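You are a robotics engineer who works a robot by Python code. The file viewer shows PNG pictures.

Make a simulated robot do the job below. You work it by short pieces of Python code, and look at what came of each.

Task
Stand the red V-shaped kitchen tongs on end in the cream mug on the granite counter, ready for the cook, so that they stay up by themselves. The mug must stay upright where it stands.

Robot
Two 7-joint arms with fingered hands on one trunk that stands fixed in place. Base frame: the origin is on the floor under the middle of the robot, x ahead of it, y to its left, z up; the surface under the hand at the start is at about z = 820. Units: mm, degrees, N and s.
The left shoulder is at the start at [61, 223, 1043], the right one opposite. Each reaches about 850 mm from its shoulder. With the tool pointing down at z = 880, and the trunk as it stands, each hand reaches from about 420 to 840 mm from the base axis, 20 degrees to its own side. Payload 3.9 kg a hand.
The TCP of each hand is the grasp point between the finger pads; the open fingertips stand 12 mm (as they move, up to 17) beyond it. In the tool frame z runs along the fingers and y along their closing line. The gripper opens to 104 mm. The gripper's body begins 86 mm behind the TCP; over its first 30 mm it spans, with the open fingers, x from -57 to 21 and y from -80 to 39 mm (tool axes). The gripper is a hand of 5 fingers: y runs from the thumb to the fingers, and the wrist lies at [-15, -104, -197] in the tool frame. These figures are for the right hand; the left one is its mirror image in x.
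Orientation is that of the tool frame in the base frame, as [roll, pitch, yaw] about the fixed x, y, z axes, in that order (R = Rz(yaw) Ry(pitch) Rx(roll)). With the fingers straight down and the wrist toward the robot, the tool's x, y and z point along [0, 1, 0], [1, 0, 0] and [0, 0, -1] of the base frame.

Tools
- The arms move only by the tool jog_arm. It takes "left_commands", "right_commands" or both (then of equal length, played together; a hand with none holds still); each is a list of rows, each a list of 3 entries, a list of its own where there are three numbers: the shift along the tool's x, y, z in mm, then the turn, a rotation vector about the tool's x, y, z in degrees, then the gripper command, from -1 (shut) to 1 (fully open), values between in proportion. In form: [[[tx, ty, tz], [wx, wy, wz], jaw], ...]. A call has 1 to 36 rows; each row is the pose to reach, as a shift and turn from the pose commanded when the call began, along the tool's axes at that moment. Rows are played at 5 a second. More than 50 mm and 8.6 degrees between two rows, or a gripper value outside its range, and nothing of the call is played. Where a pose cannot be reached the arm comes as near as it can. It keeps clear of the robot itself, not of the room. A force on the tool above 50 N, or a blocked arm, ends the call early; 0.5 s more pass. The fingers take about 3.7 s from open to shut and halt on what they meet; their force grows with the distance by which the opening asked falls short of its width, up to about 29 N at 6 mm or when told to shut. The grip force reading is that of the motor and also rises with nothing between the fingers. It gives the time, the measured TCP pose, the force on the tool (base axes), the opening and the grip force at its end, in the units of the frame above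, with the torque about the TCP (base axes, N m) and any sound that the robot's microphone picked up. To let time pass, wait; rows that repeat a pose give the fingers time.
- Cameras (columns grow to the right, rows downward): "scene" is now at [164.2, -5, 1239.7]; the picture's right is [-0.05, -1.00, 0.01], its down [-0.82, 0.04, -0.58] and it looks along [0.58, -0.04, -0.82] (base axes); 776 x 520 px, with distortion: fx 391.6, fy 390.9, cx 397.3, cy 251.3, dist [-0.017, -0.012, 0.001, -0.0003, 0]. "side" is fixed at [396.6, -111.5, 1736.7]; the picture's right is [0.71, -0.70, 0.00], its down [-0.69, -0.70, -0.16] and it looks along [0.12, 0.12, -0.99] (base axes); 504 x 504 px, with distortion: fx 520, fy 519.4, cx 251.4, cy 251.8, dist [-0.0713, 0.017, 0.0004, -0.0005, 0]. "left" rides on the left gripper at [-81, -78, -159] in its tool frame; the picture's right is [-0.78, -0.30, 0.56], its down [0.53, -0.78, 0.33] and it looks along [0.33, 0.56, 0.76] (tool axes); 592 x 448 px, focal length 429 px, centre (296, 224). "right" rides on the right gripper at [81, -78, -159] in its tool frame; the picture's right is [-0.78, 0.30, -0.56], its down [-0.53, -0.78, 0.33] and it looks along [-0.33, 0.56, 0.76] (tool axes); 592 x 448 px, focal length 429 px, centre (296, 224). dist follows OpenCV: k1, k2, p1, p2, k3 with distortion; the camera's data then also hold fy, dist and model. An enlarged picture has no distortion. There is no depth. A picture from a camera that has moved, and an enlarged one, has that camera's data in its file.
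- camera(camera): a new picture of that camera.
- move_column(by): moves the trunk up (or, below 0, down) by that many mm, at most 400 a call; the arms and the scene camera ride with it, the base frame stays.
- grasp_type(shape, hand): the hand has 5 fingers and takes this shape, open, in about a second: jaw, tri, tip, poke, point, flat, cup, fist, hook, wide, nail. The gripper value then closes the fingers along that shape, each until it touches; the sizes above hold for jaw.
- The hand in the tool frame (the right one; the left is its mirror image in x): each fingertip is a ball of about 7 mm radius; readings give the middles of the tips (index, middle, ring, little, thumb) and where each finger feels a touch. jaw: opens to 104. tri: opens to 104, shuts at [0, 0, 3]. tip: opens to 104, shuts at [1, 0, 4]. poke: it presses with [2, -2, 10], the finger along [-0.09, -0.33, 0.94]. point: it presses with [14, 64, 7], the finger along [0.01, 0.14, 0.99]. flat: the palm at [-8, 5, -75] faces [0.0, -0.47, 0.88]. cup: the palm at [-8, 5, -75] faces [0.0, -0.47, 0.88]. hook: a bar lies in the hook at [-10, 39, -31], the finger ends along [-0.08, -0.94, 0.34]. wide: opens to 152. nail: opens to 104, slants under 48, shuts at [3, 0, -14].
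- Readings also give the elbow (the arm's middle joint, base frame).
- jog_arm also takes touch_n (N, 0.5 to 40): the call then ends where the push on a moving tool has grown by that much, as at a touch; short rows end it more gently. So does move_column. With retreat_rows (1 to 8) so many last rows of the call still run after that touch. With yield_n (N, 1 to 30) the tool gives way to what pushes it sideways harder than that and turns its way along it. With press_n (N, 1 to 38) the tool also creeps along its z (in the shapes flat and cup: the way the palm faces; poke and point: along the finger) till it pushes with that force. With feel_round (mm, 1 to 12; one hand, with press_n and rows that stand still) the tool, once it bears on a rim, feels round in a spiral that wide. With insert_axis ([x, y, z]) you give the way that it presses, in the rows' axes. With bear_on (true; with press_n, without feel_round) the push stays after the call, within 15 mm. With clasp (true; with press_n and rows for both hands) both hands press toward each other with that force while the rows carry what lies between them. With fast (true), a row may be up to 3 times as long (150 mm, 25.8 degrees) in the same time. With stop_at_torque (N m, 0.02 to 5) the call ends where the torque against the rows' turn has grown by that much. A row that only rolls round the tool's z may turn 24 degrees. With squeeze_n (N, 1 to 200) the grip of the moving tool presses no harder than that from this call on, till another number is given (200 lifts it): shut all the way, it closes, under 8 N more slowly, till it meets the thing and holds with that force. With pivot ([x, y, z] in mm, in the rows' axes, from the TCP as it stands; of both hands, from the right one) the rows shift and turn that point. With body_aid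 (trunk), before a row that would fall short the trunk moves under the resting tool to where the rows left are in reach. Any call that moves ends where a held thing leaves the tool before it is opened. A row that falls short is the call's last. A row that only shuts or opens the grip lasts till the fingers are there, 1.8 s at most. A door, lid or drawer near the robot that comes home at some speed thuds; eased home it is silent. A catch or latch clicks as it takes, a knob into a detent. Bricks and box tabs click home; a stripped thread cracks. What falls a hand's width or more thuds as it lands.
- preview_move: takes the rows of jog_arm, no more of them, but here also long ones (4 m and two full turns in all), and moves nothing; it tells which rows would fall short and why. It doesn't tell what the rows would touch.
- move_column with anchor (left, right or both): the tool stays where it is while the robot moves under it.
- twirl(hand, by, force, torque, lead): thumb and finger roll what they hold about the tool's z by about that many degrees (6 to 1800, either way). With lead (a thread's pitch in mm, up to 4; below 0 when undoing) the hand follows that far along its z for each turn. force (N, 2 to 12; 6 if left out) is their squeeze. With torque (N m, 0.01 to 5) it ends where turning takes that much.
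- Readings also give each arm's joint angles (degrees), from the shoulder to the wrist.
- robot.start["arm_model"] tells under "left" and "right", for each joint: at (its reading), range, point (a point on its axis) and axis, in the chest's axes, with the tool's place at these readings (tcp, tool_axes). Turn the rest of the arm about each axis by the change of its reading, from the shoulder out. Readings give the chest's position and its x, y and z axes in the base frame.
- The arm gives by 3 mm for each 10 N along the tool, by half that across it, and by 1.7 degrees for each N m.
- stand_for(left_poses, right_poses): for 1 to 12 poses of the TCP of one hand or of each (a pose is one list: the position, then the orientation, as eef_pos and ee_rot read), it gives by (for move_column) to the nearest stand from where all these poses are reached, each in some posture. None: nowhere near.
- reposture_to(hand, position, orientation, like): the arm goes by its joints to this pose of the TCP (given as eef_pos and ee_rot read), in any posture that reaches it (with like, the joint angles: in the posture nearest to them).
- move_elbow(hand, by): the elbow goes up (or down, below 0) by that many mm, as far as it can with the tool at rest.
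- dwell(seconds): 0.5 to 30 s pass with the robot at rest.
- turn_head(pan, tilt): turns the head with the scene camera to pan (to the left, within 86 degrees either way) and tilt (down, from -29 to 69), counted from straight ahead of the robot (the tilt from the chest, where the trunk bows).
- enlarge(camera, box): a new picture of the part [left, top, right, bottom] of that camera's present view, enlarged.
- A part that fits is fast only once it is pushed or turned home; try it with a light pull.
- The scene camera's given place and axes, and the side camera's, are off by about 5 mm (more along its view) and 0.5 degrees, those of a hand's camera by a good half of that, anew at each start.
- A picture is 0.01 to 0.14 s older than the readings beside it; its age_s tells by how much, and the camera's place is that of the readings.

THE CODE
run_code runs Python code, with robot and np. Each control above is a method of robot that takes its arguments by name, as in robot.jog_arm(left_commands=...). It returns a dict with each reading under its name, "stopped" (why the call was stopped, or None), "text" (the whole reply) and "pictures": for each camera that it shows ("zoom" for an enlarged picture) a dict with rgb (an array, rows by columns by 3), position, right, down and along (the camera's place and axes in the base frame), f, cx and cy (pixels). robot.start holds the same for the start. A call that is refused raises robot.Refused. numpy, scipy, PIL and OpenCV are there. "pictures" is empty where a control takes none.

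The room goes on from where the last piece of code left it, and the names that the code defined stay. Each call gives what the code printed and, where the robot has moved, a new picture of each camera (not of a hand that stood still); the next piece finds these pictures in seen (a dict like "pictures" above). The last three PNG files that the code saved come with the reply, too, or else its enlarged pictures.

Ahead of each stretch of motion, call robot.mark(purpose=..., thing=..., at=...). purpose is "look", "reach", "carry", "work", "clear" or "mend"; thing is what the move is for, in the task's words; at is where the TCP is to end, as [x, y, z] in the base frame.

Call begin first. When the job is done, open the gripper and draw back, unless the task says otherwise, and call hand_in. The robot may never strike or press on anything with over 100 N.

Request:
begin()

```text
The code runs in /workdir/runs/start0.
clock: 0.0
left_eef_pos: [553.1, 150.3, 1023.6]
left_ee_rot: [-179.9, 0.0, 90.0]
left_wrist_force: [-0.1, 0.3, -0.1]
left_moment: [0.0, -0.01, -0.02]
left_finger_gap: 103.8
left_grip_force: 0.0
left_shape: jaw
left_fingertips: [[-6.9, 58.0, 3.4], [11.6, 58.2, 3.9], [27.8, 59.3, 0.3], [42.9, 57.0, -19.2], [-0.4, -58.6, 1.3]]
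left_joint angles: [90.3, 27.1, -40.8, 102.0, 50.6, -115.4, 47.2]
left_elbow: [356.0, 359.8, 1007.8]
right_eef_pos: [518.2, -240.5, 1118.5]
right_ee_rot: [-179.9, 0.0, 90.0]
right_wrist_force: [-0.4, 0.0, -0.8]
right_moment: [0.0, 0.02, 0.01]
right_finger_gap: 103.8
right_grip_force: 0.1
right_shape: jaw
right_fingertips: [[5.3, 57.5, 2.8], [-10.7, 59.1, 4.8], [-27.6, 59.5, -0.4], [-43.1, 56.9, -19.1], [-0.9, -59.8, 2.0]]
right_joint angles: [117.9, 47.0, -61.2, 97.4, -101.6, 105.6, -134.6]
right_elbow: [283.4, -453.3, 1126.1]
trunk travel left (down, up): [-168.0, 223.0]
chest position: [24.4, -0.3, 1048.7]
chest axes: [[0.9839, -0.0001, -0.179], [0.0002, 1.0, 0.0005], [0.179, -0.0006, 0.9838]]
head pan, tilt: [-3.0, 44.5]
at 0 s; pictures: scene, right, left, side
```

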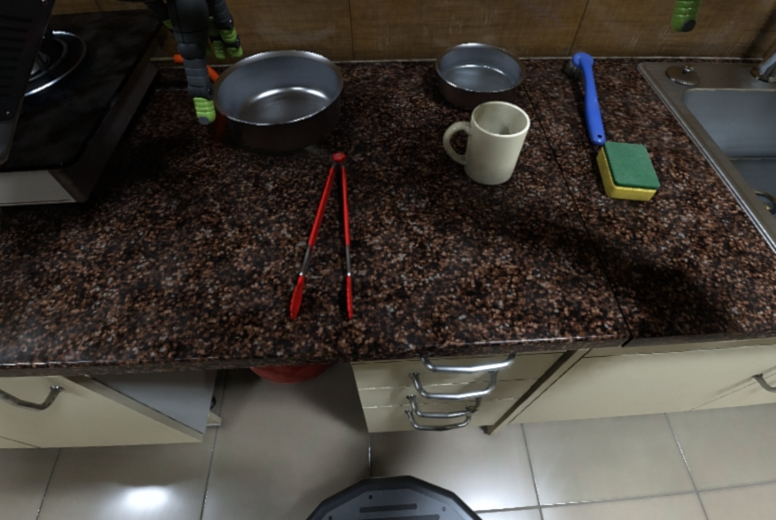

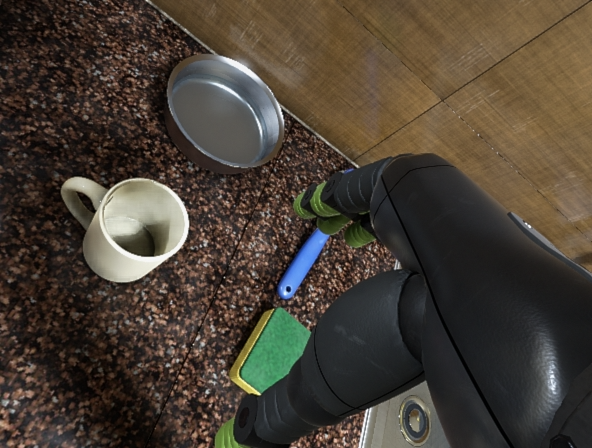

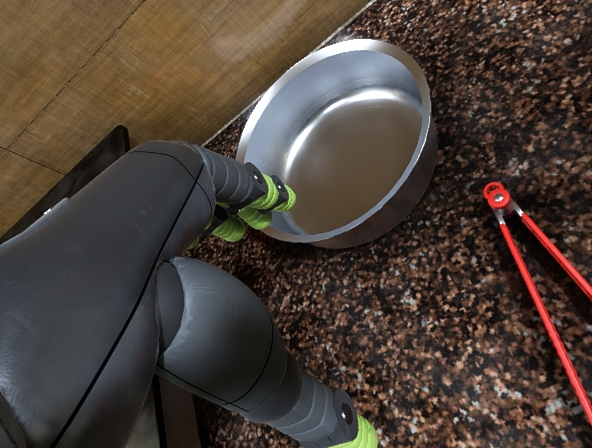

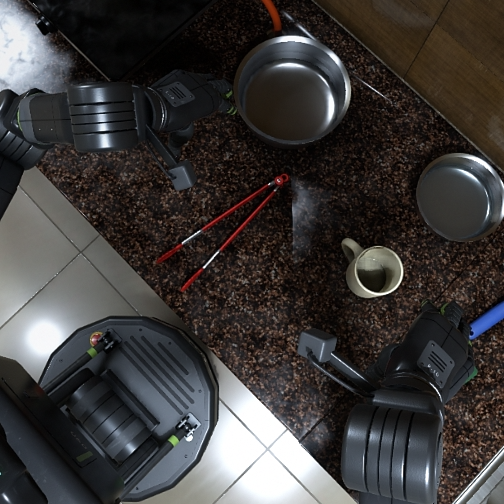

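```python
import json
print({k:(v if k not in('pictures','text') else None) for k,v in robot.start.items()})
for k,p in robot.start['pictures'].items():
    print(k,{a:b for a,b in p.items() if a!='rgb'})
z1=robot.enlarge(camera='scene',box=[240,140,420,330])
z2=robot.enlarge(camera='side',box=[145,160,305,305])
z3=robot.enlarge(camera='side',box=[325,220,420,315])
```

```text
{'stopped': None, 'text': None, 'clock': 0.0, 'left_eef_pos': [553.1, 150.3, 1023.6], 'left_ee_rot': [-179.9, 0.0, 90.0], 'left_wrist_force': [-0.1, 0.3, -0.1], 'left_moment': [0.0, -0.01, -0.02], 'left_finger_gap': 103.8, 'left_grip_force': 0.0, 'left_shape': 'jaw', 'left_fingertips': [[-6.9, 58.0, 3.4], [11.6, 58.2, 3.9], [27.8, 59.3, 0.3], [42.9, 57.0, -19.2], [-0.4, -58.6, 1.3]], 'left_joint angles': [90.3, 27.1, -40.8, 102.0, 50.6, -115.4, 47.2], 'left_elbow': [356.0, 359.8, 1007.8], 'right_eef_pos': [518.2, -240.5, 1118.5], 'right_ee_rot': [-179.9, 0.0, 90.0], 'right_wrist_force': [-0.4, 0.0, -0.8], 'right_moment': [0.0, 0.02, 0.01], 'right_finger_gap': 103.8, 'right_grip_force': 0.1, 'right_shape': 'jaw', 'right_fingertips': [[5.3, 57.5, 2.8], [-10.7, 59.1, 4.8], [-27.6, 59.5, -0.4], [-43.1, 56.9, -19.1], [-0.9, -59.8, 2.0]], 'right_joint angles': [117.9, 47.0, -61.2, 97.4, -101.6, 105.6, -134.6], 'right_elbow': [283.4, -453.3, 1126.1], 'trunk travel left (down, up)': [-168.0, 223.0], 'chest position': [24.4, -0.3, 1048.7], 'chest axes': [[0.9839, -0.0001, -0.179], [0.0002, 1.0, 0.0005], [0.179, -0.0006, 0.9838]], 'head pan, tilt': [-3.0, 44.5], 'pictures': None, 'arm_model': {'left': {'at': [90.32, 27.09, -40.79, 101.97, 50.55, -115.37, 47.25], 'range': [[-66.0, 170.0], [-23.0, 147.0], [-147.0, 147.0], [2.0, 144.0], [-164.0, 164.0], [-115.0, 115.0], [-172.0, 172.0]], 'point': [[37.4, 154.1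, 0.2], [37.4, 223.6, 0.2], [124.9, 268.3, 0.9], [334.9, 361.1, 17.6], [363.2, 303.4, 92.7], [383.9, 167.1, 245.2], [424.3, 167.1, 208.0]], 'axis': [[-0.0001, -1.0, 0.0005], [-0.0079, 0.0005, 1.0], [-0.8903, -0.4552, -0.0068], [0.3499, -0.6745, -0.6501], [-0.1003, 0.663, -0.7418], [-0.497, -0.6793, -0.5399], [-0.7359, 0.0002, 0.6771]], 'slides': [False, False, False, False, False, False, False], 'tcp': [522.1, 152.0, 70.0], 'tool_axes': [[-0.0003, 1.0, -0.0006], [0.9836, 0.0004, 0.1802], [0.1802, -0.0005, -0.9836]]}, 'right': {'at': [117.9, 47.04, -61.2, 97.36, -101.56, 105.6, -134.56], 'range': [[-66.0, 170.0], [-23.0, 147.0], [-147.0, 147.0], [2.0, 144.0], [-164.0, 164.0], [-115.0, 115.0], [-172.0, 172.0]], 'point': [[37.4, -153.0, 0.4], [37.4, -222.5, 0.4], [96.5, -294.4, 31.9], [241.2, -450.2, 120.0], [279.1, -396.8, 194.0], [332.6, -255.7, 333.6], [373.1, -255.7, 296.4]], 'axis': [[-0.0001, -1.0, 0.0005], [0.4701, -0.0005, -0.8826], [0.6015, -0.7317, 0.3207], [-0.7231, -0.3279, 0.608], [0.2598, 0.6864, 0.6792], [-0.4821, 0.7017, -0.5246], [0.736, -0.0005, -0.677]], 'slides': [False, False, False, False, False, False, False], 'tcp': [470.9, -240.8, 158.5], 'tool_axes': [[0.0004, 1.0, -0.0003], [0.9836, -0.0003, 0.1803], [0.1803, -0.0004, -0.9836]]}}}
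scene {'position': array([ 164.2,   -5. , 1239.7]), 'right': array([-0.051 , -0.9987,  0.0087]), 'down': array([-0.8163,  0.0367, -0.5764]), 'along': array([ 0.5753, -0.0365, -0.8171]), 'f': 391.6, 'cx': 397.3, 'cy': 251.3, 'fy': 390.9, 'dist': array([-0.017 , -0.012 ,  0.001 , -0.0003,  0.    ]), 'model': 'radial', 'age_s': 0.118}
right {'position': array([ 439.5, -161.4, 1276.7]), 'right': array([ 0.297 , -0.7768,  0.5553]), 'down': array([-0.7778, -0.5342, -0.3312]), 'along': array([ 0.5538, -0.3335, -0.7629]), 'f': 429.2, 'cx': 296.0, 'cy': 224.0, 'age_s': 0.102}
left {'position': array([ 475.7,   70.4, 1181.6]), 'right': array([-0.298 , -0.7755, -0.5565]), 'down': array([-0.7768,  0.5359, -0.3308]), 'along': array([ 0.5548,  0.3336, -0.7621]), 'f': 429.2, 'cx': 296.0, 'cy': 224.0, 'age_s': 0.099}
side {'position': array([ 396.6, -111.5, 1736.7]), 'right': array([ 0.7125, -0.7017,  0.    ]), 'down': array([-0.6921, -0.7028, -0.1646]), 'along': array([ 0.1155,  0.1172, -0.9864]), 'f': 520.0, 'cx': 251.4, 'cy': 251.8, 'fy': 519.4, 'dist': array([-0.0713,  0.017 ,  0.0004, -0.0005,  0.    ]), 'model': 'radial', 'age_s': 0.096}
at 0 s; pictures: 002_zoom.png, 003_zoom.png, 004_zoom.png
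```

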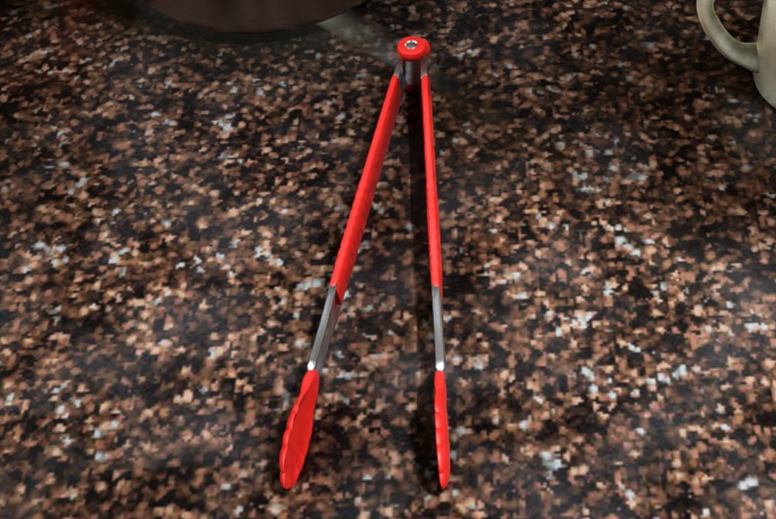

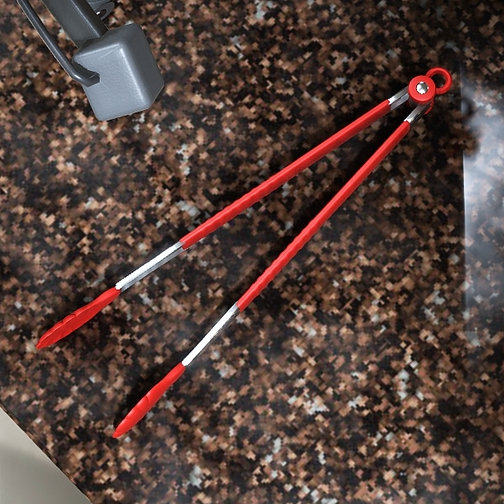

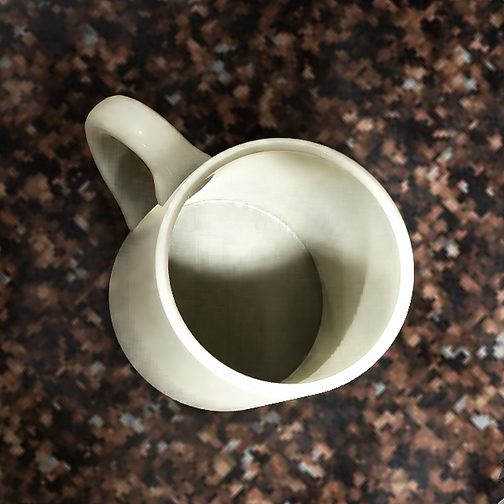

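```python
import cv2
from PIL import Image
def cam(z): return z['pictures']['zoom']
def ray(p,u,v):
    f=p['f'];fy=p.get('fy',f)
    if 'dist' in p and p['dist'] is not None:
        K=np.array([[f,0,p['cx']],[0,fy,p['cy']],[0,0,1.]])
        x,y=cv2.undistortPoints(np.array([[[u,v]]],float),K,np.array(p['dist'],float))[0,0]
    else:
        x=(u-p['cx'])/f;y=(v-p['cy'])/fy
    d=np.array(p['right'])*x+np.array(p['down'])*y+np.array(p['along'])
    return np.array(p['position'],float),d/np.linalg.norm(d)
def onz(p,u,v,z):
    o,d=ray(p,u,v);return o+d*(z-o[2])/d[2]
def tri(*obs):
    A=np.zeros((3,3));b=np.zeros(3);R=[]
    for p,u,v in obs:
        o,d=ray(p,u,v);M=np.eye(3)-np.outer(d,d);A+=M;b+=M@o;R.append((o,M))
    X=np.linalg.solve(A,b)
    return X.round(1),[round(float(np.linalg.norm(M@(X-o))),1) for o,M in R]
def proj(p,X):
    X=np.array(X,float)-p['position']
    x=X@p['right']/(X@p['along']);y=X@p['down']/(X@p['along'])
    if 'dist' in p and p['dist'] is not None:
        k1,k2,p1,p2,k3=p['dist'];r2=x*x+y*y;s=1+k1*r2+k2*r2*r2
        x,y=x*s+2*p1*x*y+p2*(r2+2*x*x),y*s+p1*(r2+2*y*y)+2*p2*x*y
    return np.array([p['cx']+p['f']*x,p['cy']+p.get('fy',p['f'])*y])
c1,c2,c3=cam(z1),cam(z2),cam(z3)
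for c in (c1,c2,c3): print({a:b for a,b in c.items() if a!='rgb'},c['rgb'].shape)
S=robot.start['pictures']
print('hinge',tri((c1,411,44),(c2,422,88),(S['left'],499,198)))
print('hinge',tri((c1,411,44),(c2,422,88)))
print('tipL',tri((c1,287,488),(c2,38,347)))
print('tipR',tri((c1,444,489),(c2,115,436)))
print('L red end',tri((c1,333,286),(c2,181,243)))
print('R red end',tri((c1,437,287),(c2,238,306)))
print('L head start',tri((c1,311,370),(c2,117,287)))
print('R head start',tri((c1,440,371),(c2,184,365)))
z4=robot.enlarge(camera='scene',box=[420,85,570,195])
z5=robot.enlarge(camera='right',box=[40,160,220,296])
z6=robot.enlarge(camera='left',box=[450,165,592,285])
```

```text
{'position': array([ 164.2,   -5. , 1239.7]), 'right': array([-0.051 , -0.9987,  0.0087]), 'down': array([-0.8163,  0.0367, -0.5764]), 'along': array([ 0.5753, -0.0365, -0.8171]), 'f': 1063.7, 'cx': 571.6, 'cy': 304.7, 'age_s': 0.118} (519, 776, 3)
{'position': array([ 396.6, -111.5, 1736.7]), 'right': array([ 0.7125, -0.7017,  0.    ]), 'down': array([-0.6921, -0.7028, -0.1646]), 'along': array([ 0.1155,  0.1172, -0.9864]), 'f': 1631.3, 'cx': 335.2, 'cy': 313.1, 'age_s': 0.096} (504, 504, 3)
{'position': array([ 396.6, -111.5, 1736.7]), 'right': array([ 0.7125, -0.7017,  0.    ]), 'down': array([-0.6921, -0.7028, -0.1646]), 'along': array([ 0.1155,  0.1172, -0.9864]), 'f': 2718.3, 'cx': -385.5, 'cy': 168.9, 'age_s': 0.096} (504, 504, 3)
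hinge (array([628.9,  52.8, 840.6]), [4.9, 0.8, 5.4])
hinge (array([629.1,  55.6, 837.3]), [2.0, 2.0])
tipL (array([369.9, 103.1, 818. ]), [0.7, 0.7])
tipR (array([366.5,  35.5, 817.4]), [0.7, 0.7])
L red end (array([468.7,  88.1, 829.6]), [1.6, 1.6])
R red end (array([466.8,  39.1, 828.3]), [1.3, 1.3])
L head start (array([425.6,  96. , 824. ]), [1.3, 1.3])
R head start (array([422. ,  37. , 824.4]), [1.4, 1.4])
at 0 s; pictures: 005_zoom.png, 006_zoom.png, 007_zoom.png
```

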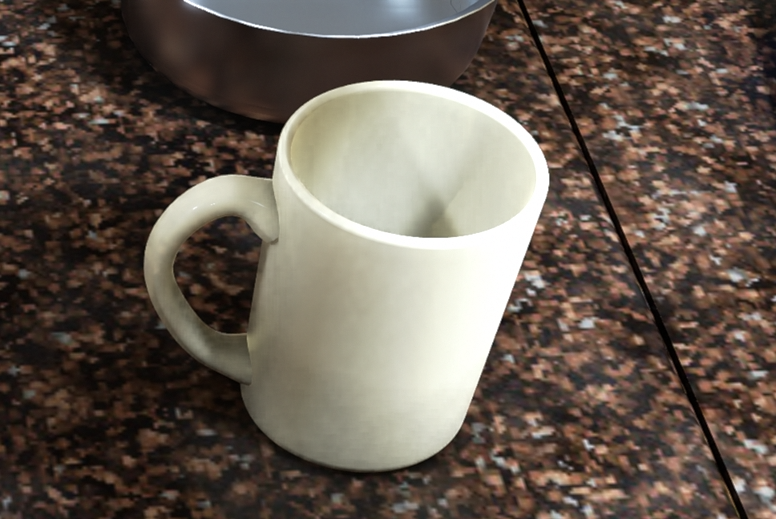

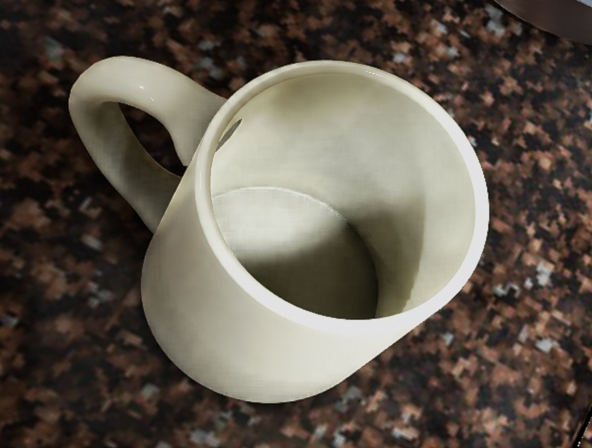

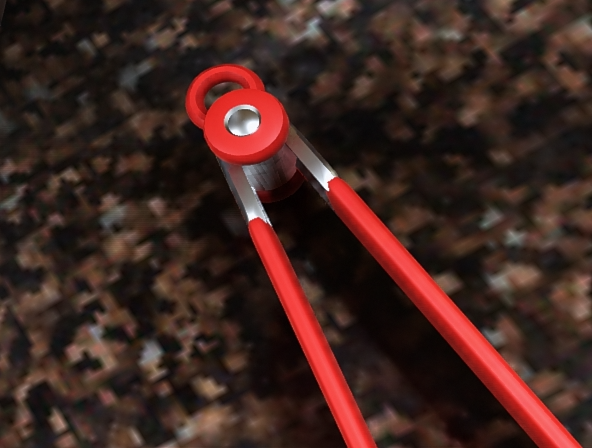

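```python
from scipy.optimize import least_squares
c4,c5,c6=cam(z4),cam(z5),cam(z6)
rim={ 'side':(c3,[(290,139),(414,265),(156,255),(290,398),(200,165),(380,180),(380,355),(190,347)]),
 'scene':(c4,[(390,80),(549,180),(273,165),(430,250),(300,105),(500,110),(520,228),(330,222)]),
 'right':(c5,[(325,60),(489,210),(195,185),(360,335),(235,92),(440,105),(455,295),(245,290)])}
for z in (900,905,910,915,920,925):
    out=[]
    for k,(c,pts) in rim.items():
        P=np.array([onz(c,u,v,z)[:2] for u,v in pts])
        r=least_squares(lambda q:np.linalg.norm(P-q[:2],axis=1)-q[2],[*P.mean(0),40])
        out.append((k,r.x.round(1),round(np.std(r.fun),2)))
    print(z,out)
foot={'side':(c3,[(109,295),(125,350),(170,395),(230,411),(120,250)]),'scene':(c4,[(242,400),(270,443),(320,465),(370,471),(420,461),(455,435)]),'right':(c5,[(141,290),(160,345),(210,388),(270,403),(320,392)])}
for z in (810,815,820,825):
    out=[]
    for k,(c,pts) in foot.items():
        P=np.array([onz(c,u,v,z)[:2] for u,v in pts])
        r=least_squares(lambda q:np.linalg.norm(P-q[:2],axis=1)-q[2],[*P.mean(0),40])
        out.append((k,r.x.round(1),round(np.std(r.fun),2)))
    print(z,out)
print(tri((c1,411,44),(c2,422,88),(c6,242,120)))
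print(tri((c2,422,88),(c6,242,120)),tri((c1,411,44),(c6,242,120)))
for z in (835,840,845): print(onz(c1,411,44,z),onz(c2,422,88,z),onz(c6,242,120,z))
```

```text
900 [('side', array([ 621.6, -179.7,   40.2]), np.float64(0.51)), ('scene', array([ 626. , -176.9,   41.2]), np.float64(0.41)), ('right', array([ 621.4, -183.7,   40.6]), np.float64(0.22))]
905 [('side', array([ 620.2, -179.3,   40. ]), np.float64(0.5)), ('scene', array([ 619.2, -174.3,   40.6]), np.float64(0.41)), ('right', array([ 619. , -183.4,   40. ]), np.float64(0.22))]
910 [('side', array([ 618.9, -178.9,   39.7]), np.float64(0.5)), ('scene', array([ 612.4, -171.8,   40. ]), np.float64(0.4)), ('right', array([ 616.6, -183.1,   39.5]), np.float64(0.22))]
915 [('side', array([ 617.5, -178.5,   39.5]), np.float64(0.5)), ('scene', array([ 605.6, -169.3,   39.4]), np.float64(0.39)), ('right', array([ 614.2, -182.8,   39. ]), np.float64(0.21))]
920 [('side', array([ 616.2, -178.1,   39.2]), np.float64(0.5)), ('scene', array([ 598.8, -166.8,   38.8]), np.float64(0.39)), ('right', array([ 611.8, -182.5,   38.4]), np.float64(0.21))]
925 [('side', array([ 614.8, -177.6,   39. ]), np.float64(0.49)), ('scene', array([ 592. , -164.2,   38.2]), np.float64(0.38)), ('right', array([ 609.4, -182.2,   37.9]), np.float64(0.21))]
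810 [('side', array([ 622.4, -179.7,   38.7]), np.float64(0.21)), ('scene', array([ 623.1, -175.8,   38.2]), np.float64(0.5)), ('right', array([ 621. , -183.5,   38.4]), np.float64(0.13))]
815 [('side', array([ 621.2, -179.3,   38.5]), np.float64(0.21)), ('scene', array([ 617.8, -173.8,   37.8]), np.float64(0.49)), ('right', array([ 619.1, -183.3,   38. ]), np.float64(0.13))]
820 [('side', array([ 620. , -179. ,   38.3]), np.float64(0.21)), ('scene', array([ 612.4, -171.8,   37.3]), np.float64(0.49)), ('right', array([ 617.1, -183. ,   37.6]), np.float64(0.13))]
825 [('side', array([ 618.7, -178.6,   38.1]), np.float64(0.21)), ('scene', array([ 607.1, -169.8,   36.9]), np.float64(0.48)), ('right', array([ 615.2, -182.8,   37.2]), np.float64(0.13))]
(array([629.3,  52.9, 840.4]), [5.0, 1.2, 5.7])
(array([622.9,  49.3, 861.7]), [0.4, 0.4]) (array([632.7,  52.9, 837. ]), [5.2, 5.2])
[632.20405459  57.92809346 835.        ] [629.50224041  53.96627775 835.        ] [635.59775135  47.82846436 835.        ]
[626.42194371  57.15062751 840.        ] [628.2107785   53.04875375 840.        ] [633.29109019  48.15407797 840.        ]
[620.63983283  56.37316157 845.        ] [626.9193166   52.13122976 845.        ] [630.98442904  48.47969158 845.        ]
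at 0 s; pictures: none, as the robot has not moved
```

```python
from scipy.spatial.transform import Rotation as Rot, Slerp
AM=robot.start['arm_model']
st=robot.start
def chest(s): return np.array(s['chest position']),np.array(s['chest axes']).T
def fk(hand,q,s=None,pts=False):
    s=s or st;m=AM[hand];R=np.eye(3);t=np.zeros(3);P=[]
    for i in range(7):
        p=np.array(m['point'][i]);a=np.array(m['axis'][i]);a=a/np.linalg.norm(a)
        P.append(R@p+t)
        Ri=Rot.from_rotvec(a*np.radians(q[i]-m['at'][i])).as_matrix()
        t=t+R@(p-Ri@p);R=R@Ri
    c,C=chest(s)
    pos=c+C@(R@np.array(m['tcp'])+t);Rt=C@R@np.array(m['tool_axes']).T
    if pts: return pos,Rt,[c+C@p for p in P]
    return pos,Rt
def ik(hand,pos,R,q0,w=0.02,s=None):
    rg=np.array(AM[hand]['range']);q0=np.clip(q0,rg[:,0]+.01,rg[:,1]-.01)
    def f(q):
        p,Rt=fk(hand,q,s)
        return np.r_[p-pos,np.degrees(Rot.from_matrix(Rt@R.T).as_rotvec())*4,w*(q-q0)]
    r=least_squares(f,q0,bounds=(rg[:,0],rg[:,1]))
    return r.x,np.linalg.norm(r.fun[:6])
def Rm(rpy): return Rot.from_euler('xyz',rpy,degrees=True).as_matrix()
def rpy(R): return Rot.from_matrix(R).as_euler('xyz',degrees=True)
def RZ(a): return Rot.from_euler('z',a,degrees=True).as_matrix()
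def RY(a): return Rot.from_euler('y',a,degrees=True).as_matrix()
def RX(a): return Rot.from_euler('x',a,degrees=True).as_matrix()
def rows_from(p0,R0,poses):
    return [[(R0.T@(np.array(p)-p0)).tolist(),np.degrees(Rot.from_matrix(R0.T@R).as_rotvec()).tolist(),float(g)] for p,R,g in poses]
for h in ('left','right'): print(fk(h,st[h+'_joint angles'])[0],st[h+'_eef_pos'])
Rdown=Rm([180,0,90])
for h,yaw in (('right',86.5),('left',-93.5)):
    p0=np.array(st[h+'_eef_pos']);R0=Rm(st[h+'_ee_rot'])
    Rg=RZ(yaw)@Rdown
    for head in (-30,0,30):
        Ru=RZ(head)@RY(-90)@RZ(3.5)@Rg
        poses=[([540,58,900],Rg,0.3),([540,58,833],Rg,0.3),([540,58,900],Rg,-1),([620,-180,1110],Ru,-1),([620,-180,995],Ru,-1)]
        r=robot.preview_move(**{h+'_commands':rows_from(p0,R0,poses)})
        print(h,head,r['text'])
        q=np.array(st[h+'_joint angles']);pp,RR=p0,R0
        for p,R,g in poses:
            sl=Slerp([0,1],Rot.from_matrix([RR,R]))
            for t in np.linspace(0,1,6)[1:]:
                q,e=ik(h,pp+(np.array(p)-pp)*t,sl(t).as_matrix(),q)
            pp,RR=np.array(p),R
            print('   ',q.round(0),round(e,1),fk(h,q,pts=True)[2][3].round(0))
```

```text
[ 550.37336107  151.61781903 1023.89953329] [553.1, 150.3, 1023.6]
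[ 516.04092525 -240.92827277 1120.22996265] [518.2, -240.5, 1118.5]
right -30 right hand would fall short: row 1, 2, 3, 4, 5 (row 1: joint 7 at its end (1 is at the shoulder); short by 128.0 mm and 31.0 degrees; another posture of the arm reaches the last pose; with body_aid the robot looks for a place from which the rows are in reach)
right fingertips at the last pose, as now bent (base frame): [[651.0, -132.0, 991.0], [652.0, -132.0, 1008.0], [648.0, -130.0, 1025.0], [631.0, -122.0, 1040.0], [591.0, -233.0, 997.0]]
    [ 117.   21. -103.   99.  -90.   42. -172.] 78.4 [ 363. -320. 1127.]
    [ 120.   16. -120.   98.  -90.   24. -172.] 70.3 [ 365. -297. 1142.]
    [ 117.   21. -103.   99.  -90.   42. -172.] 78.4 [ 363. -320. 1127.]
    [ 132.   46. -112.  120. -164.   62. -170.] 1.3 [ 270. -444. 1165.]
    [ 146.   19. -147.  120. -164.   68. -131.] 38.1 [ 292. -317. 1256.]
right 0 right hand would fall short: row 1, 2, 3, 4, 5 (row 1: joint 7 at its end (1 is at the shoulder); short by 128.0 mm and 31.0 degrees; another posture of the arm reaches the last pose; with body_aid the robot looks for a place from which the rows are in reach)
right fingertips at the last pose, as now bent (base frame): [[622.0, -123.0, 991.0], [623.0, -122.0, 1008.0], [619.0, -122.0, 1025.0], [600.0, -124.0, 1040.0], [621.0, -240.0, 997.0]]
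    [ 117.   21. -103.   99.  -90.   42. -172.] 78.4 [ 363. -320. 1127.]
    [ 120.   16. -120.   98.  -90.   24. -172.] 70.3 [ 365. -297. 1142.]
    [ 117.   21. -103.   99.  -90.   42. -172.] 78.4 [ 363. -320. 1127.]
    [ 143.   58. -124.  113. -164.   11. -172.] 17.3 [ 206. -492. 1161.]
    [ 134.   58. -124.  115. -164.   15. -172.] 60.3 [ 226. -490. 1138.]
right 30 right hand would fall short: row 1, 2, 3, 4, 5 (row 1: joint 7 at its end (1 is at the shoulder); short by 128.0 mm and 31.0 degrees; another posture of the arm reaches the last pose; with body_aid the robot looks for a place from which the rows are in reach)
right fingertips at the last pose, as now bent (base frame): [[593.0, -129.0, 991.0], [593.0, -128.0, 1008.0], [589.0, -130.0, 1025.0], [574.0, -141.0, 1040.0], [650.0, -231.0, 997.0]]
    [ 117.   21. -103.   99.  -90.   42. -172.] 78.4 [ 363. -320. 1127.]
    [ 120.   16. -120.   98.  -90.   24. -172.] 70.3 [ 365. -297. 1142.]
    [ 117.   21. -103.   99.  -90.   42. -172.] 78.4 [ 363. -320. 1127.]
    [ 137.   56. -124.   89. -164.  -40. -172.] 29.5 [ 224. -486. 1151.]
    [ 128.   56. -125.   90. -164.  -39. -172.] 72.9 [ 240. -485. 1125.]
left -30 every row is in reach
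left fingertips at the last pose, as now bent (base frame): [[592.0, -230.0, 990.0], [592.0, -232.0, 1007.0], [588.0, -231.0, 1024.0], [573.0, -219.0, 1039.0], [650.0, -129.0, 996.0]]
    [ 77.  18. -39.  80.  84. -99. -42.] 0.0 [357. 314. 934.]
    [ 70.  20. -41.  81.  81. -94. -46.] 0.0 [340. 321. 899.]
    [ 77.  18. -39.  80.  84. -99. -42.] 0.0 [357. 314. 934.]
    [ 79.   0. -42.  84.  64. -41. -97.] 0.0 [372. 210. 938.]
    [  66.    3.  -47.   85.   67.  -31. -107.] 0.0 [341. 226. 871.]
left 0 every row is in reach
left fingertips at the last pose, as now bent (base frame): [[621.0, -237.0, 990.0], [622.0, -238.0, 1007.0], [618.0, -239.0, 1024.0], [599.0, -236.0, 1039.0], [620.0, -120.0, 996.0]]
    [ 77.  18. -39.  80.  84. -99. -42.] 0.0 [357. 314. 934.]
    [ 70.  20. -41.  81.  81. -94. -46.] 0.0 [340. 321. 899.]
    [ 77.  18. -39.  80.  84. -99. -42.] 0.0 [357. 314. 934.]
    [ 87.  -4. -59.  89.   9. -55. -38.] 0.0 [381. 185. 976.]
    [ 73.  -1. -64.  91.  -6. -48. -33.] 0.0 [355. 198. 898.]
left 30 every row is in reach
left fingertips at the last pose, as now bent (base frame): [[650.0, -227.0, 990.0], [651.0, -228.0, 1007.0], [648.0, -231.0, 1024.0], [630.0, -238.0, 1039.0], [591.0, -127.0, 996.0]]
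    [ 77.  18. -39.  80.  84. -99. -42.] 0.0 [357. 314. 934.]
    [ 70.  20. -41.  81.  81. -94. -46.] 0.0 [340. 321. 899.]
    [ 77.  18. -39.  80.  84. -99. -42.] 0.0 [357. 314. 934.]
    [104. -17. -78.  71.   1. -81. -12.] 0.0 [ 367.  107. 1064.]
    [ 93. -16. -88.  72.  -8. -81.  -2.] 0.0 [ 368.  113. 1003.]
at 0 s; pictures: scene, side
```

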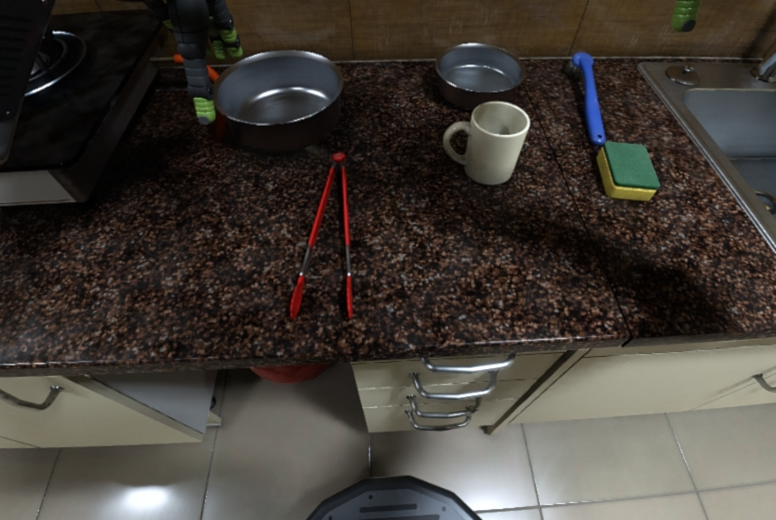

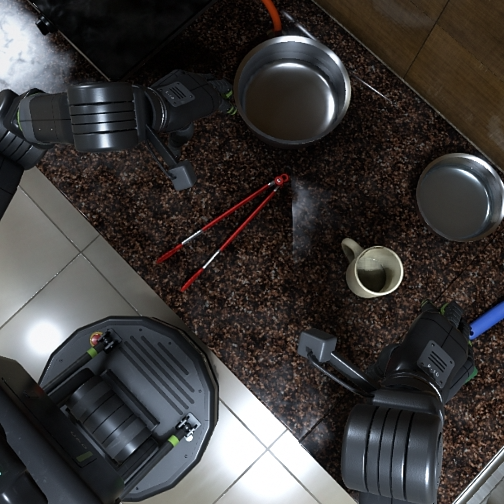

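```python
sc,sd=S['scene'],S['side']
print('stove foot',onz(sc,85,201,820),'stove top corner',[onz(sc,75,170,z).round() for z in (870,890,910)])
print('pot',tri((sc,279,88),(sd,292,90)),'counter edge',onz(sc,100,368,815),onz(sc,500,347,815))
def path(p0,R0,p1,R1,n,g0,g1,ease=True):
    sl=Slerp([0,1],Rot.from_matrix([R0,R1]));out=[]
    for i in range(1,n+1):
        t=i/n;s=(0.75*(3*t*t-2*t**3)+0.25*t) if ease else t
        s=min(s,1)
        out.append((np.array(p0)+(np.array(p1)-np.array(p0))*s,sl(s).as_matrix(),g0+(g1-g0)*t))
    return out
cmd={h:(np.array(st[h+'_eef_pos']),Rm(st[h+'_ee_rot'])) for h in ('left','right')}
Rg=RZ(-93.6)@Rdown
PL=path(*cmd['left'],[527,58,895],Rg,16,1,0.3)
PR=path(*cmd['right'],[510,-390,1110],RZ(30)@Rdown,16,1,1)
r=robot.preview_move(left_commands=rows_from(*cmd['left'],PL),right_commands=rows_from(*cmd['right'],PR))
print(r['text'])
q=np.array(st['right_joint angles'])
for p,R,g in PR: q,e=ik('right',p,R,q)
print(q.round(),e,[x.round() for x in fk('right',q,pts=True)[2]])
```

```text
stove foot [570.27657018 425.99271273 820.        ] stove top corner [array([581., 413., 870.]), array([559., 391., 890.]), array([536., 368., 910.])]
pot (array([755.6, 151.9, 873.8]), [2.4, 2.4]) counter edge [320.53220153 311.99315394 815.        ] [ 324.87812256 -133.81135005  815.        ]
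right hand would fall short: row 11, 12, 13, 14, 15, 16 (row 11: joint 7 at its end (1 is at the shoulder); short by 3.0 mm and 1.0 degrees; another posture of the arm reaches the last pose; with body_aid the robot looks for a place from which the rows are in reach)
left fingertips at the last pose, as now bent (base frame): [[516.0, 2.0, 893.0], [533.0, 0.0, 892.0], [550.0, -2.0, 896.0], [565.0, 0.0, 915.0], [529.0, 118.0, 894.0]]
right fingertips at the last pose, as now bent (base frame): [[556.0, -357.0, 1109.0], [565.0, -371.0, 1108.0], [574.0, -386.0, 1112.0], [579.0, -400.0, 1131.0], [458.0, -420.0, 1110.0]]
[ 108.   63.  -49.   91.  -90.  100. -172.] 47.25385462170738 [array([  61., -153., 1042.]), array([  61., -223., 1042.]), array([ 105., -311., 1048.]), array([ 219., -509., 1077.]), array([ 284., -492., 1150.]), array([ 402., -421., 1302.]), array([ 434., -408., 1259.])]
at 0 s; pictures: scene, side
```

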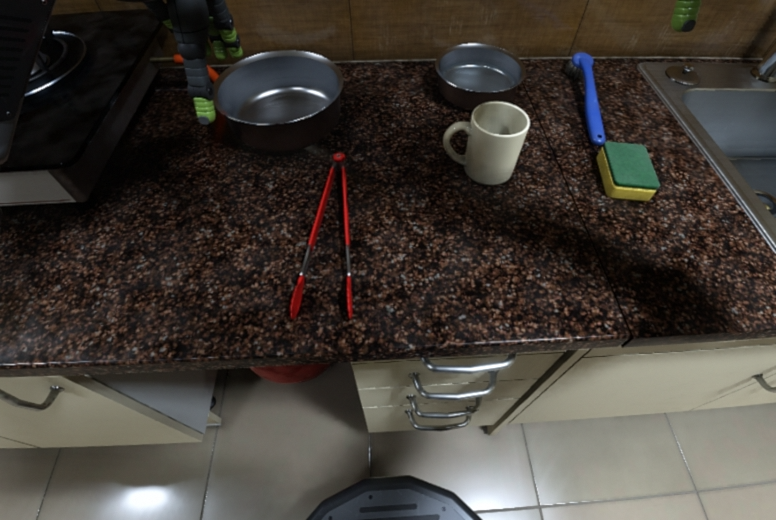

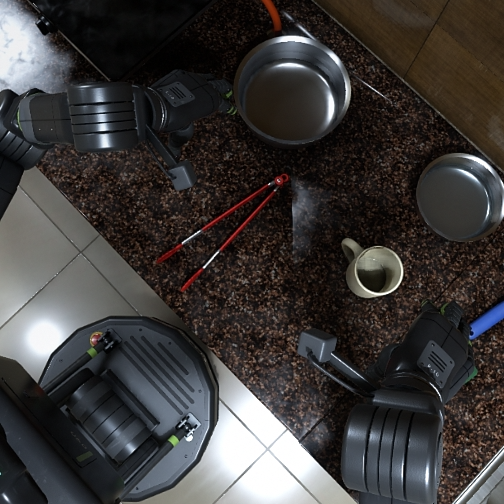

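```python
def handcam(hand,p,R):
    s=-1 if hand=='left' else 1
    c0=S[hand];p0=np.array(st[hand+'_eef_pos']);R0=Rm(st[hand+'_ee_rot']);D=R@R0.T
    return dict(position=np.array(p)+D@(c0['position']-p0),right=D@c0['right'],down=D@c0['down'],along=D@c0['along'],f=429.2,cx=296,cy=224)
for p,R,name in [([520,-370,1100],RX(15)@Rdown,'rx15'),([520,-370,1100],RX(20)@Rdown,'rx20'),([520,-360,1110],RZ(5)@RX(22)@Rdown,'rx22z5'),([520,-370,1110],RZ(12)@RX(15)@Rdown,'rx15z12')]:
    PR=path(*cmd['right'],p,R,16,1,1)
    q=np.array(st['right_joint angles'])
    for pp,RR,g in PR: q,e=ik('right',pp,RR,q)
    c=handcam('right',p,R)
    print(name,q.round(),round(e,1),c['position'].round(),[proj(c,[620,-180,z]).round() for z in (815,904,1000,1090)])
    print(robot.preview_move(left_commands=rows_from(*cmd['left'],PL),right_commands=rows_from(*cmd['right'],PR))['text'][:100])
```

```text
rx15 [ 109.   65.  -54.   88.  -91.   94. -151.] 0.0 [ 441. -335. 1273.] [array([ 71., 229.]), array([ 62., 184.]), array([ 47., 111.]), array([23., -2.])]
every row is in reach
left fingertips at the last pose, as now bent (base frame): [[516.0, 2.0, 893.
rx20 [ 107.   66.  -53.   87.  -88.   92. -150.] 0.0 [ 441. -350. 1276.] [array([ 95., 245.]), array([ 82., 201.]), array([ 62., 132.]), array([31., 25.])]
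every row is in reach
left fingertips at the last pose, as now bent (base frame): [[516.0, 2.0, 893.
rx22z5 [ 107.   64.  -51.   84.  -84.   93. -154.] 0.0 [ 440. -353. 1286.] [array([129., 250.]), array([119., 209.]), array([105., 144.]), array([84., 49.])]
every row is in reach
left fingertips at the last pose, as now bent (base frame): [[516.0, 2.0, 893.
rx15z12 [ 109.   62.  -53.   81.  -85.   97. -165.] 0.0 [ 435. -352. 1283.] [array([112., 216.]), array([111., 173.]), array([109., 105.]), array([105.,   3.])]
every row is in reach
left fingertips at the last pose, as now bent (base frame): [[516.0, 2.0, 893.
at 0 s; pictures: scene, side
```

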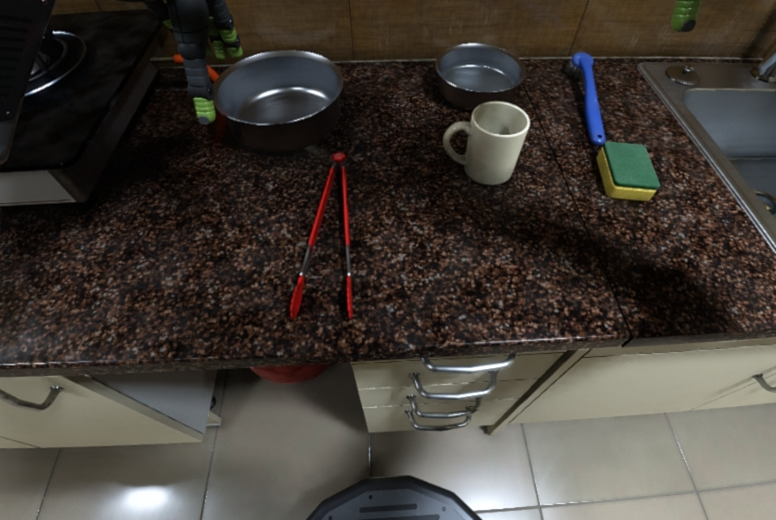

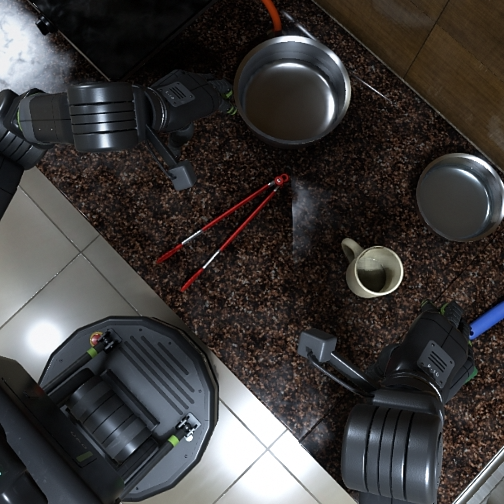

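```python
def jog(left=None,right=None,**kw):
    global last
    a={}
    if left: a['left_commands']=rows_from(*cmd['left'],left)
    if right: a['right_commands']=rows_from(*cmd['right'],right)
    r=robot.jog_arm(**a,**kw)
    for h,P in (('left',left),('right',right)):
        if P:
            cmd[h]=(np.array(r[h+'_eef_pos']),Rm(r[h+'_ee_rot'])) if r['stopped'] else (np.array(P[-1][0],float),P[-1][1])
    last=r;print(r['text']);return r
PR=path(*cmd['right'],[520,-365,1110],RZ(5)@RX(22)@Rdown,16,1,1)
robot.mark(purpose='reach',thing='red V-shaped kitchen tongs',at=[527,58,895])
r1=jog(left=PL,right=PR)
```

```text
clock: 4.6
left_eef_pos: [524.4, 59.9, 894.8]
left_ee_rot: [-179.9, 0.0, -3.6]
left_wrist_force: [0.1, -0.4, 0.0]
left_moment: [0.03, -0.01, 0.02]
left_finger_gap: 66.2
left_grip_force: 0.0
left_shape: jaw
left_fingertips: [[-6.4, 41.9, 4.0], [11.1, 40.4, 3.2], [26.8, 41.1, -0.1], [42.2, 40.1, -12.2], [0.2, -42.3, 3.3]]
left_joint angles: [80.0, 25.2, -47.9, 86.1, 92.0, -91.9, -38.8]
left_elbow: [353.2, 348.1, 949.3]
right_eef_pos: [518.6, -367.6, 1111.2]
right_ee_rot: [179.9, -22.0, 95.0]
right_wrist_force: [-0.4, 0.5, -0.2]
right_moment: [0.05, -0.04, 0.01]
right_finger_gap: 103.8
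right_grip_force: 0.0
right_shape: jaw
right_fingertips: [[5.3, 57.5, 2.8], [-10.7, 59.1, 4.8], [-27.6, 59.5, -0.4], [-43.1, 56.9, -19.1], [-0.9, -59.8, 2.0]]
right_joint angles: [108.6, 64.8, -52.4, 83.3, -83.6, 93.6, -154.9]
right_elbow: [210.7, -513.1, 1078.3]
left joints allow a turn about the tool's z of: [120.0, -230.0]
right joints allow a turn about the tool's z of: [110.0, -10.0]
trunk travel left (down, up): [-168.0, 223.0]
chest position: [23.8, -2.1, 1048.2]
chest axes: [[0.9837, 0.0002, -0.18], [0.0, 1.0, 0.0013], [0.18, -0.0012, 0.9837]]
head pan, tilt: [-3.0, 44.5]
at 5 s; pictures: scene, right, left, side
```

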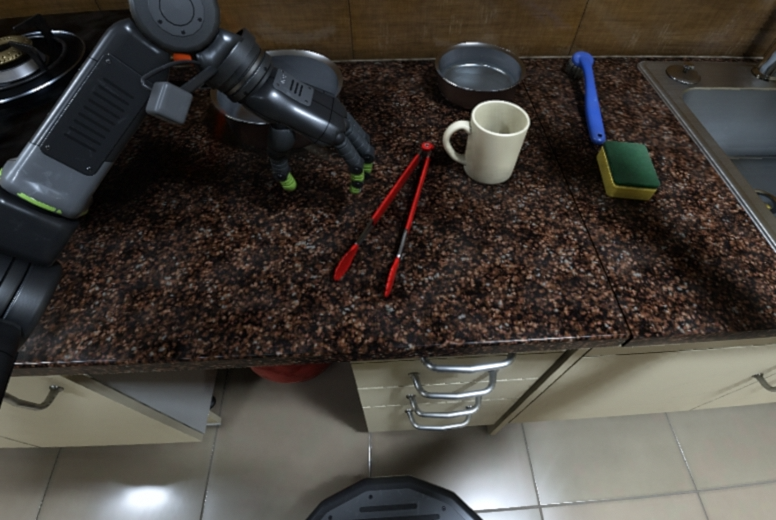

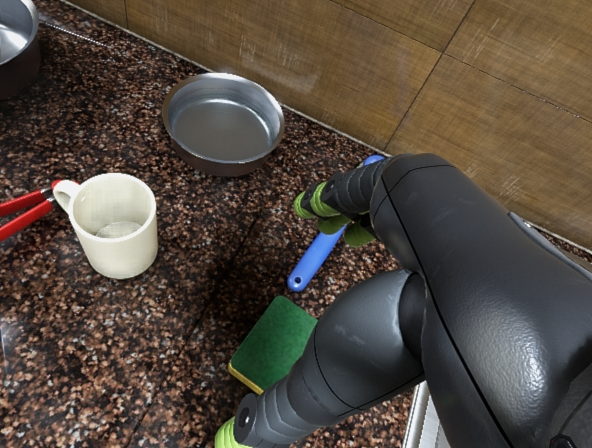

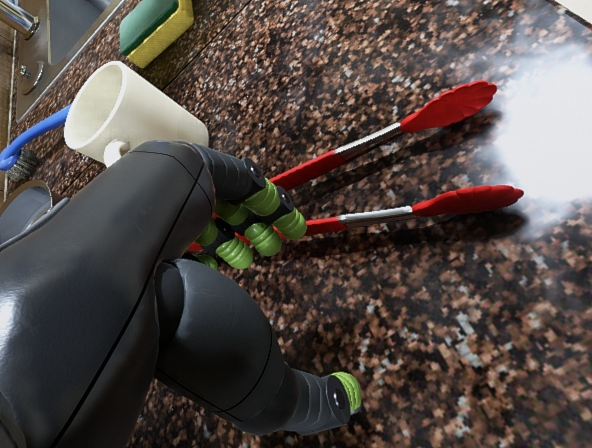

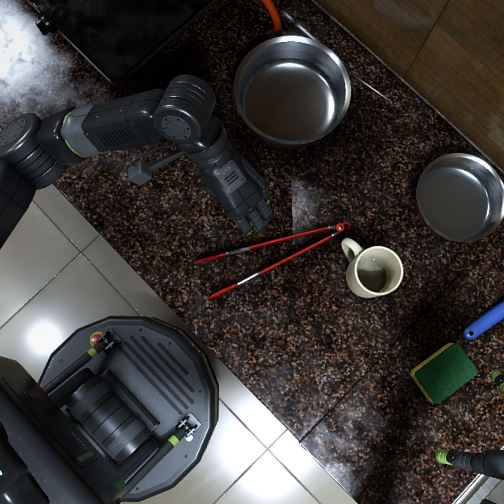

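```python
S1=dict(seen)
for k,p in S1.items(): print(k,{a:b for a,b in p.items() if a!='rgb'})
d1=cam(robot.enlarge(camera='scene',box=[300,130,480,305]))
d2=cam(robot.enlarge(camera='side',box=[185,175,365,345]))
d3=cam(robot.enlarge(camera='left',box=[260,60,540,270]))
```

```text
scene {'position': array([ 164.4,   -5.9, 1238.7]), 'right': array([-0.0508, -0.9987,  0.008 ]), 'down': array([-0.8169,  0.0369, -0.5756]), 'along': array([ 0.5745, -0.0358, -0.8177]), 'f': 391.6, 'cx': 397.3, 'cy': 251.3, 'fy': 390.9, 'dist': array([-0.017 , -0.012 ,  0.001 , -0.0003,  0.    ]), 'model': 'radial', 'age_s': 0.096}
right {'position': array([ 438.5, -359.1, 1287.9]), 'right': array([ 0.3734, -0.8997,  0.226 ]), 'down': array([-0.7423, -0.4359, -0.5089]), 'along': array([ 0.5564,  0.0222, -0.8306]), 'f': 429.2, 'cx': 296.0, 'cy': 224.0, 'age_s': 0.114}
left {'position': array([ 447.7,  143.6, 1052.8]), 'right': array([-0.7555,  0.3448, -0.5571]), 'down': array([ 0.5834,  0.7409, -0.3326]), 'along': array([ 0.2981, -0.5763, -0.761 ]), 'f': 429.2, 'cx': 296.0, 'cy': 224.0, 'age_s': 0.11}
side {'position': array([ 396.6, -111.5, 1736.7]), 'right': array([ 0.7125, -0.7017,  0.    ]), 'down': array([-0.6921, -0.7028, -0.1646]), 'along': array([ 0.1155,  0.1172, -0.9864]), 'f': 520.0, 'cx': 251.4, 'cy': 251.8, 'fy': 519.4, 'dist': array([-0.0713,  0.017 ,  0.0004, -0.0005,  0.    ]), 'model': 'radial', 'age_s': 0.107}
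at 5 s; pictures: 024_zoom.png, 025_zoom.png, 026_zoom.png
```

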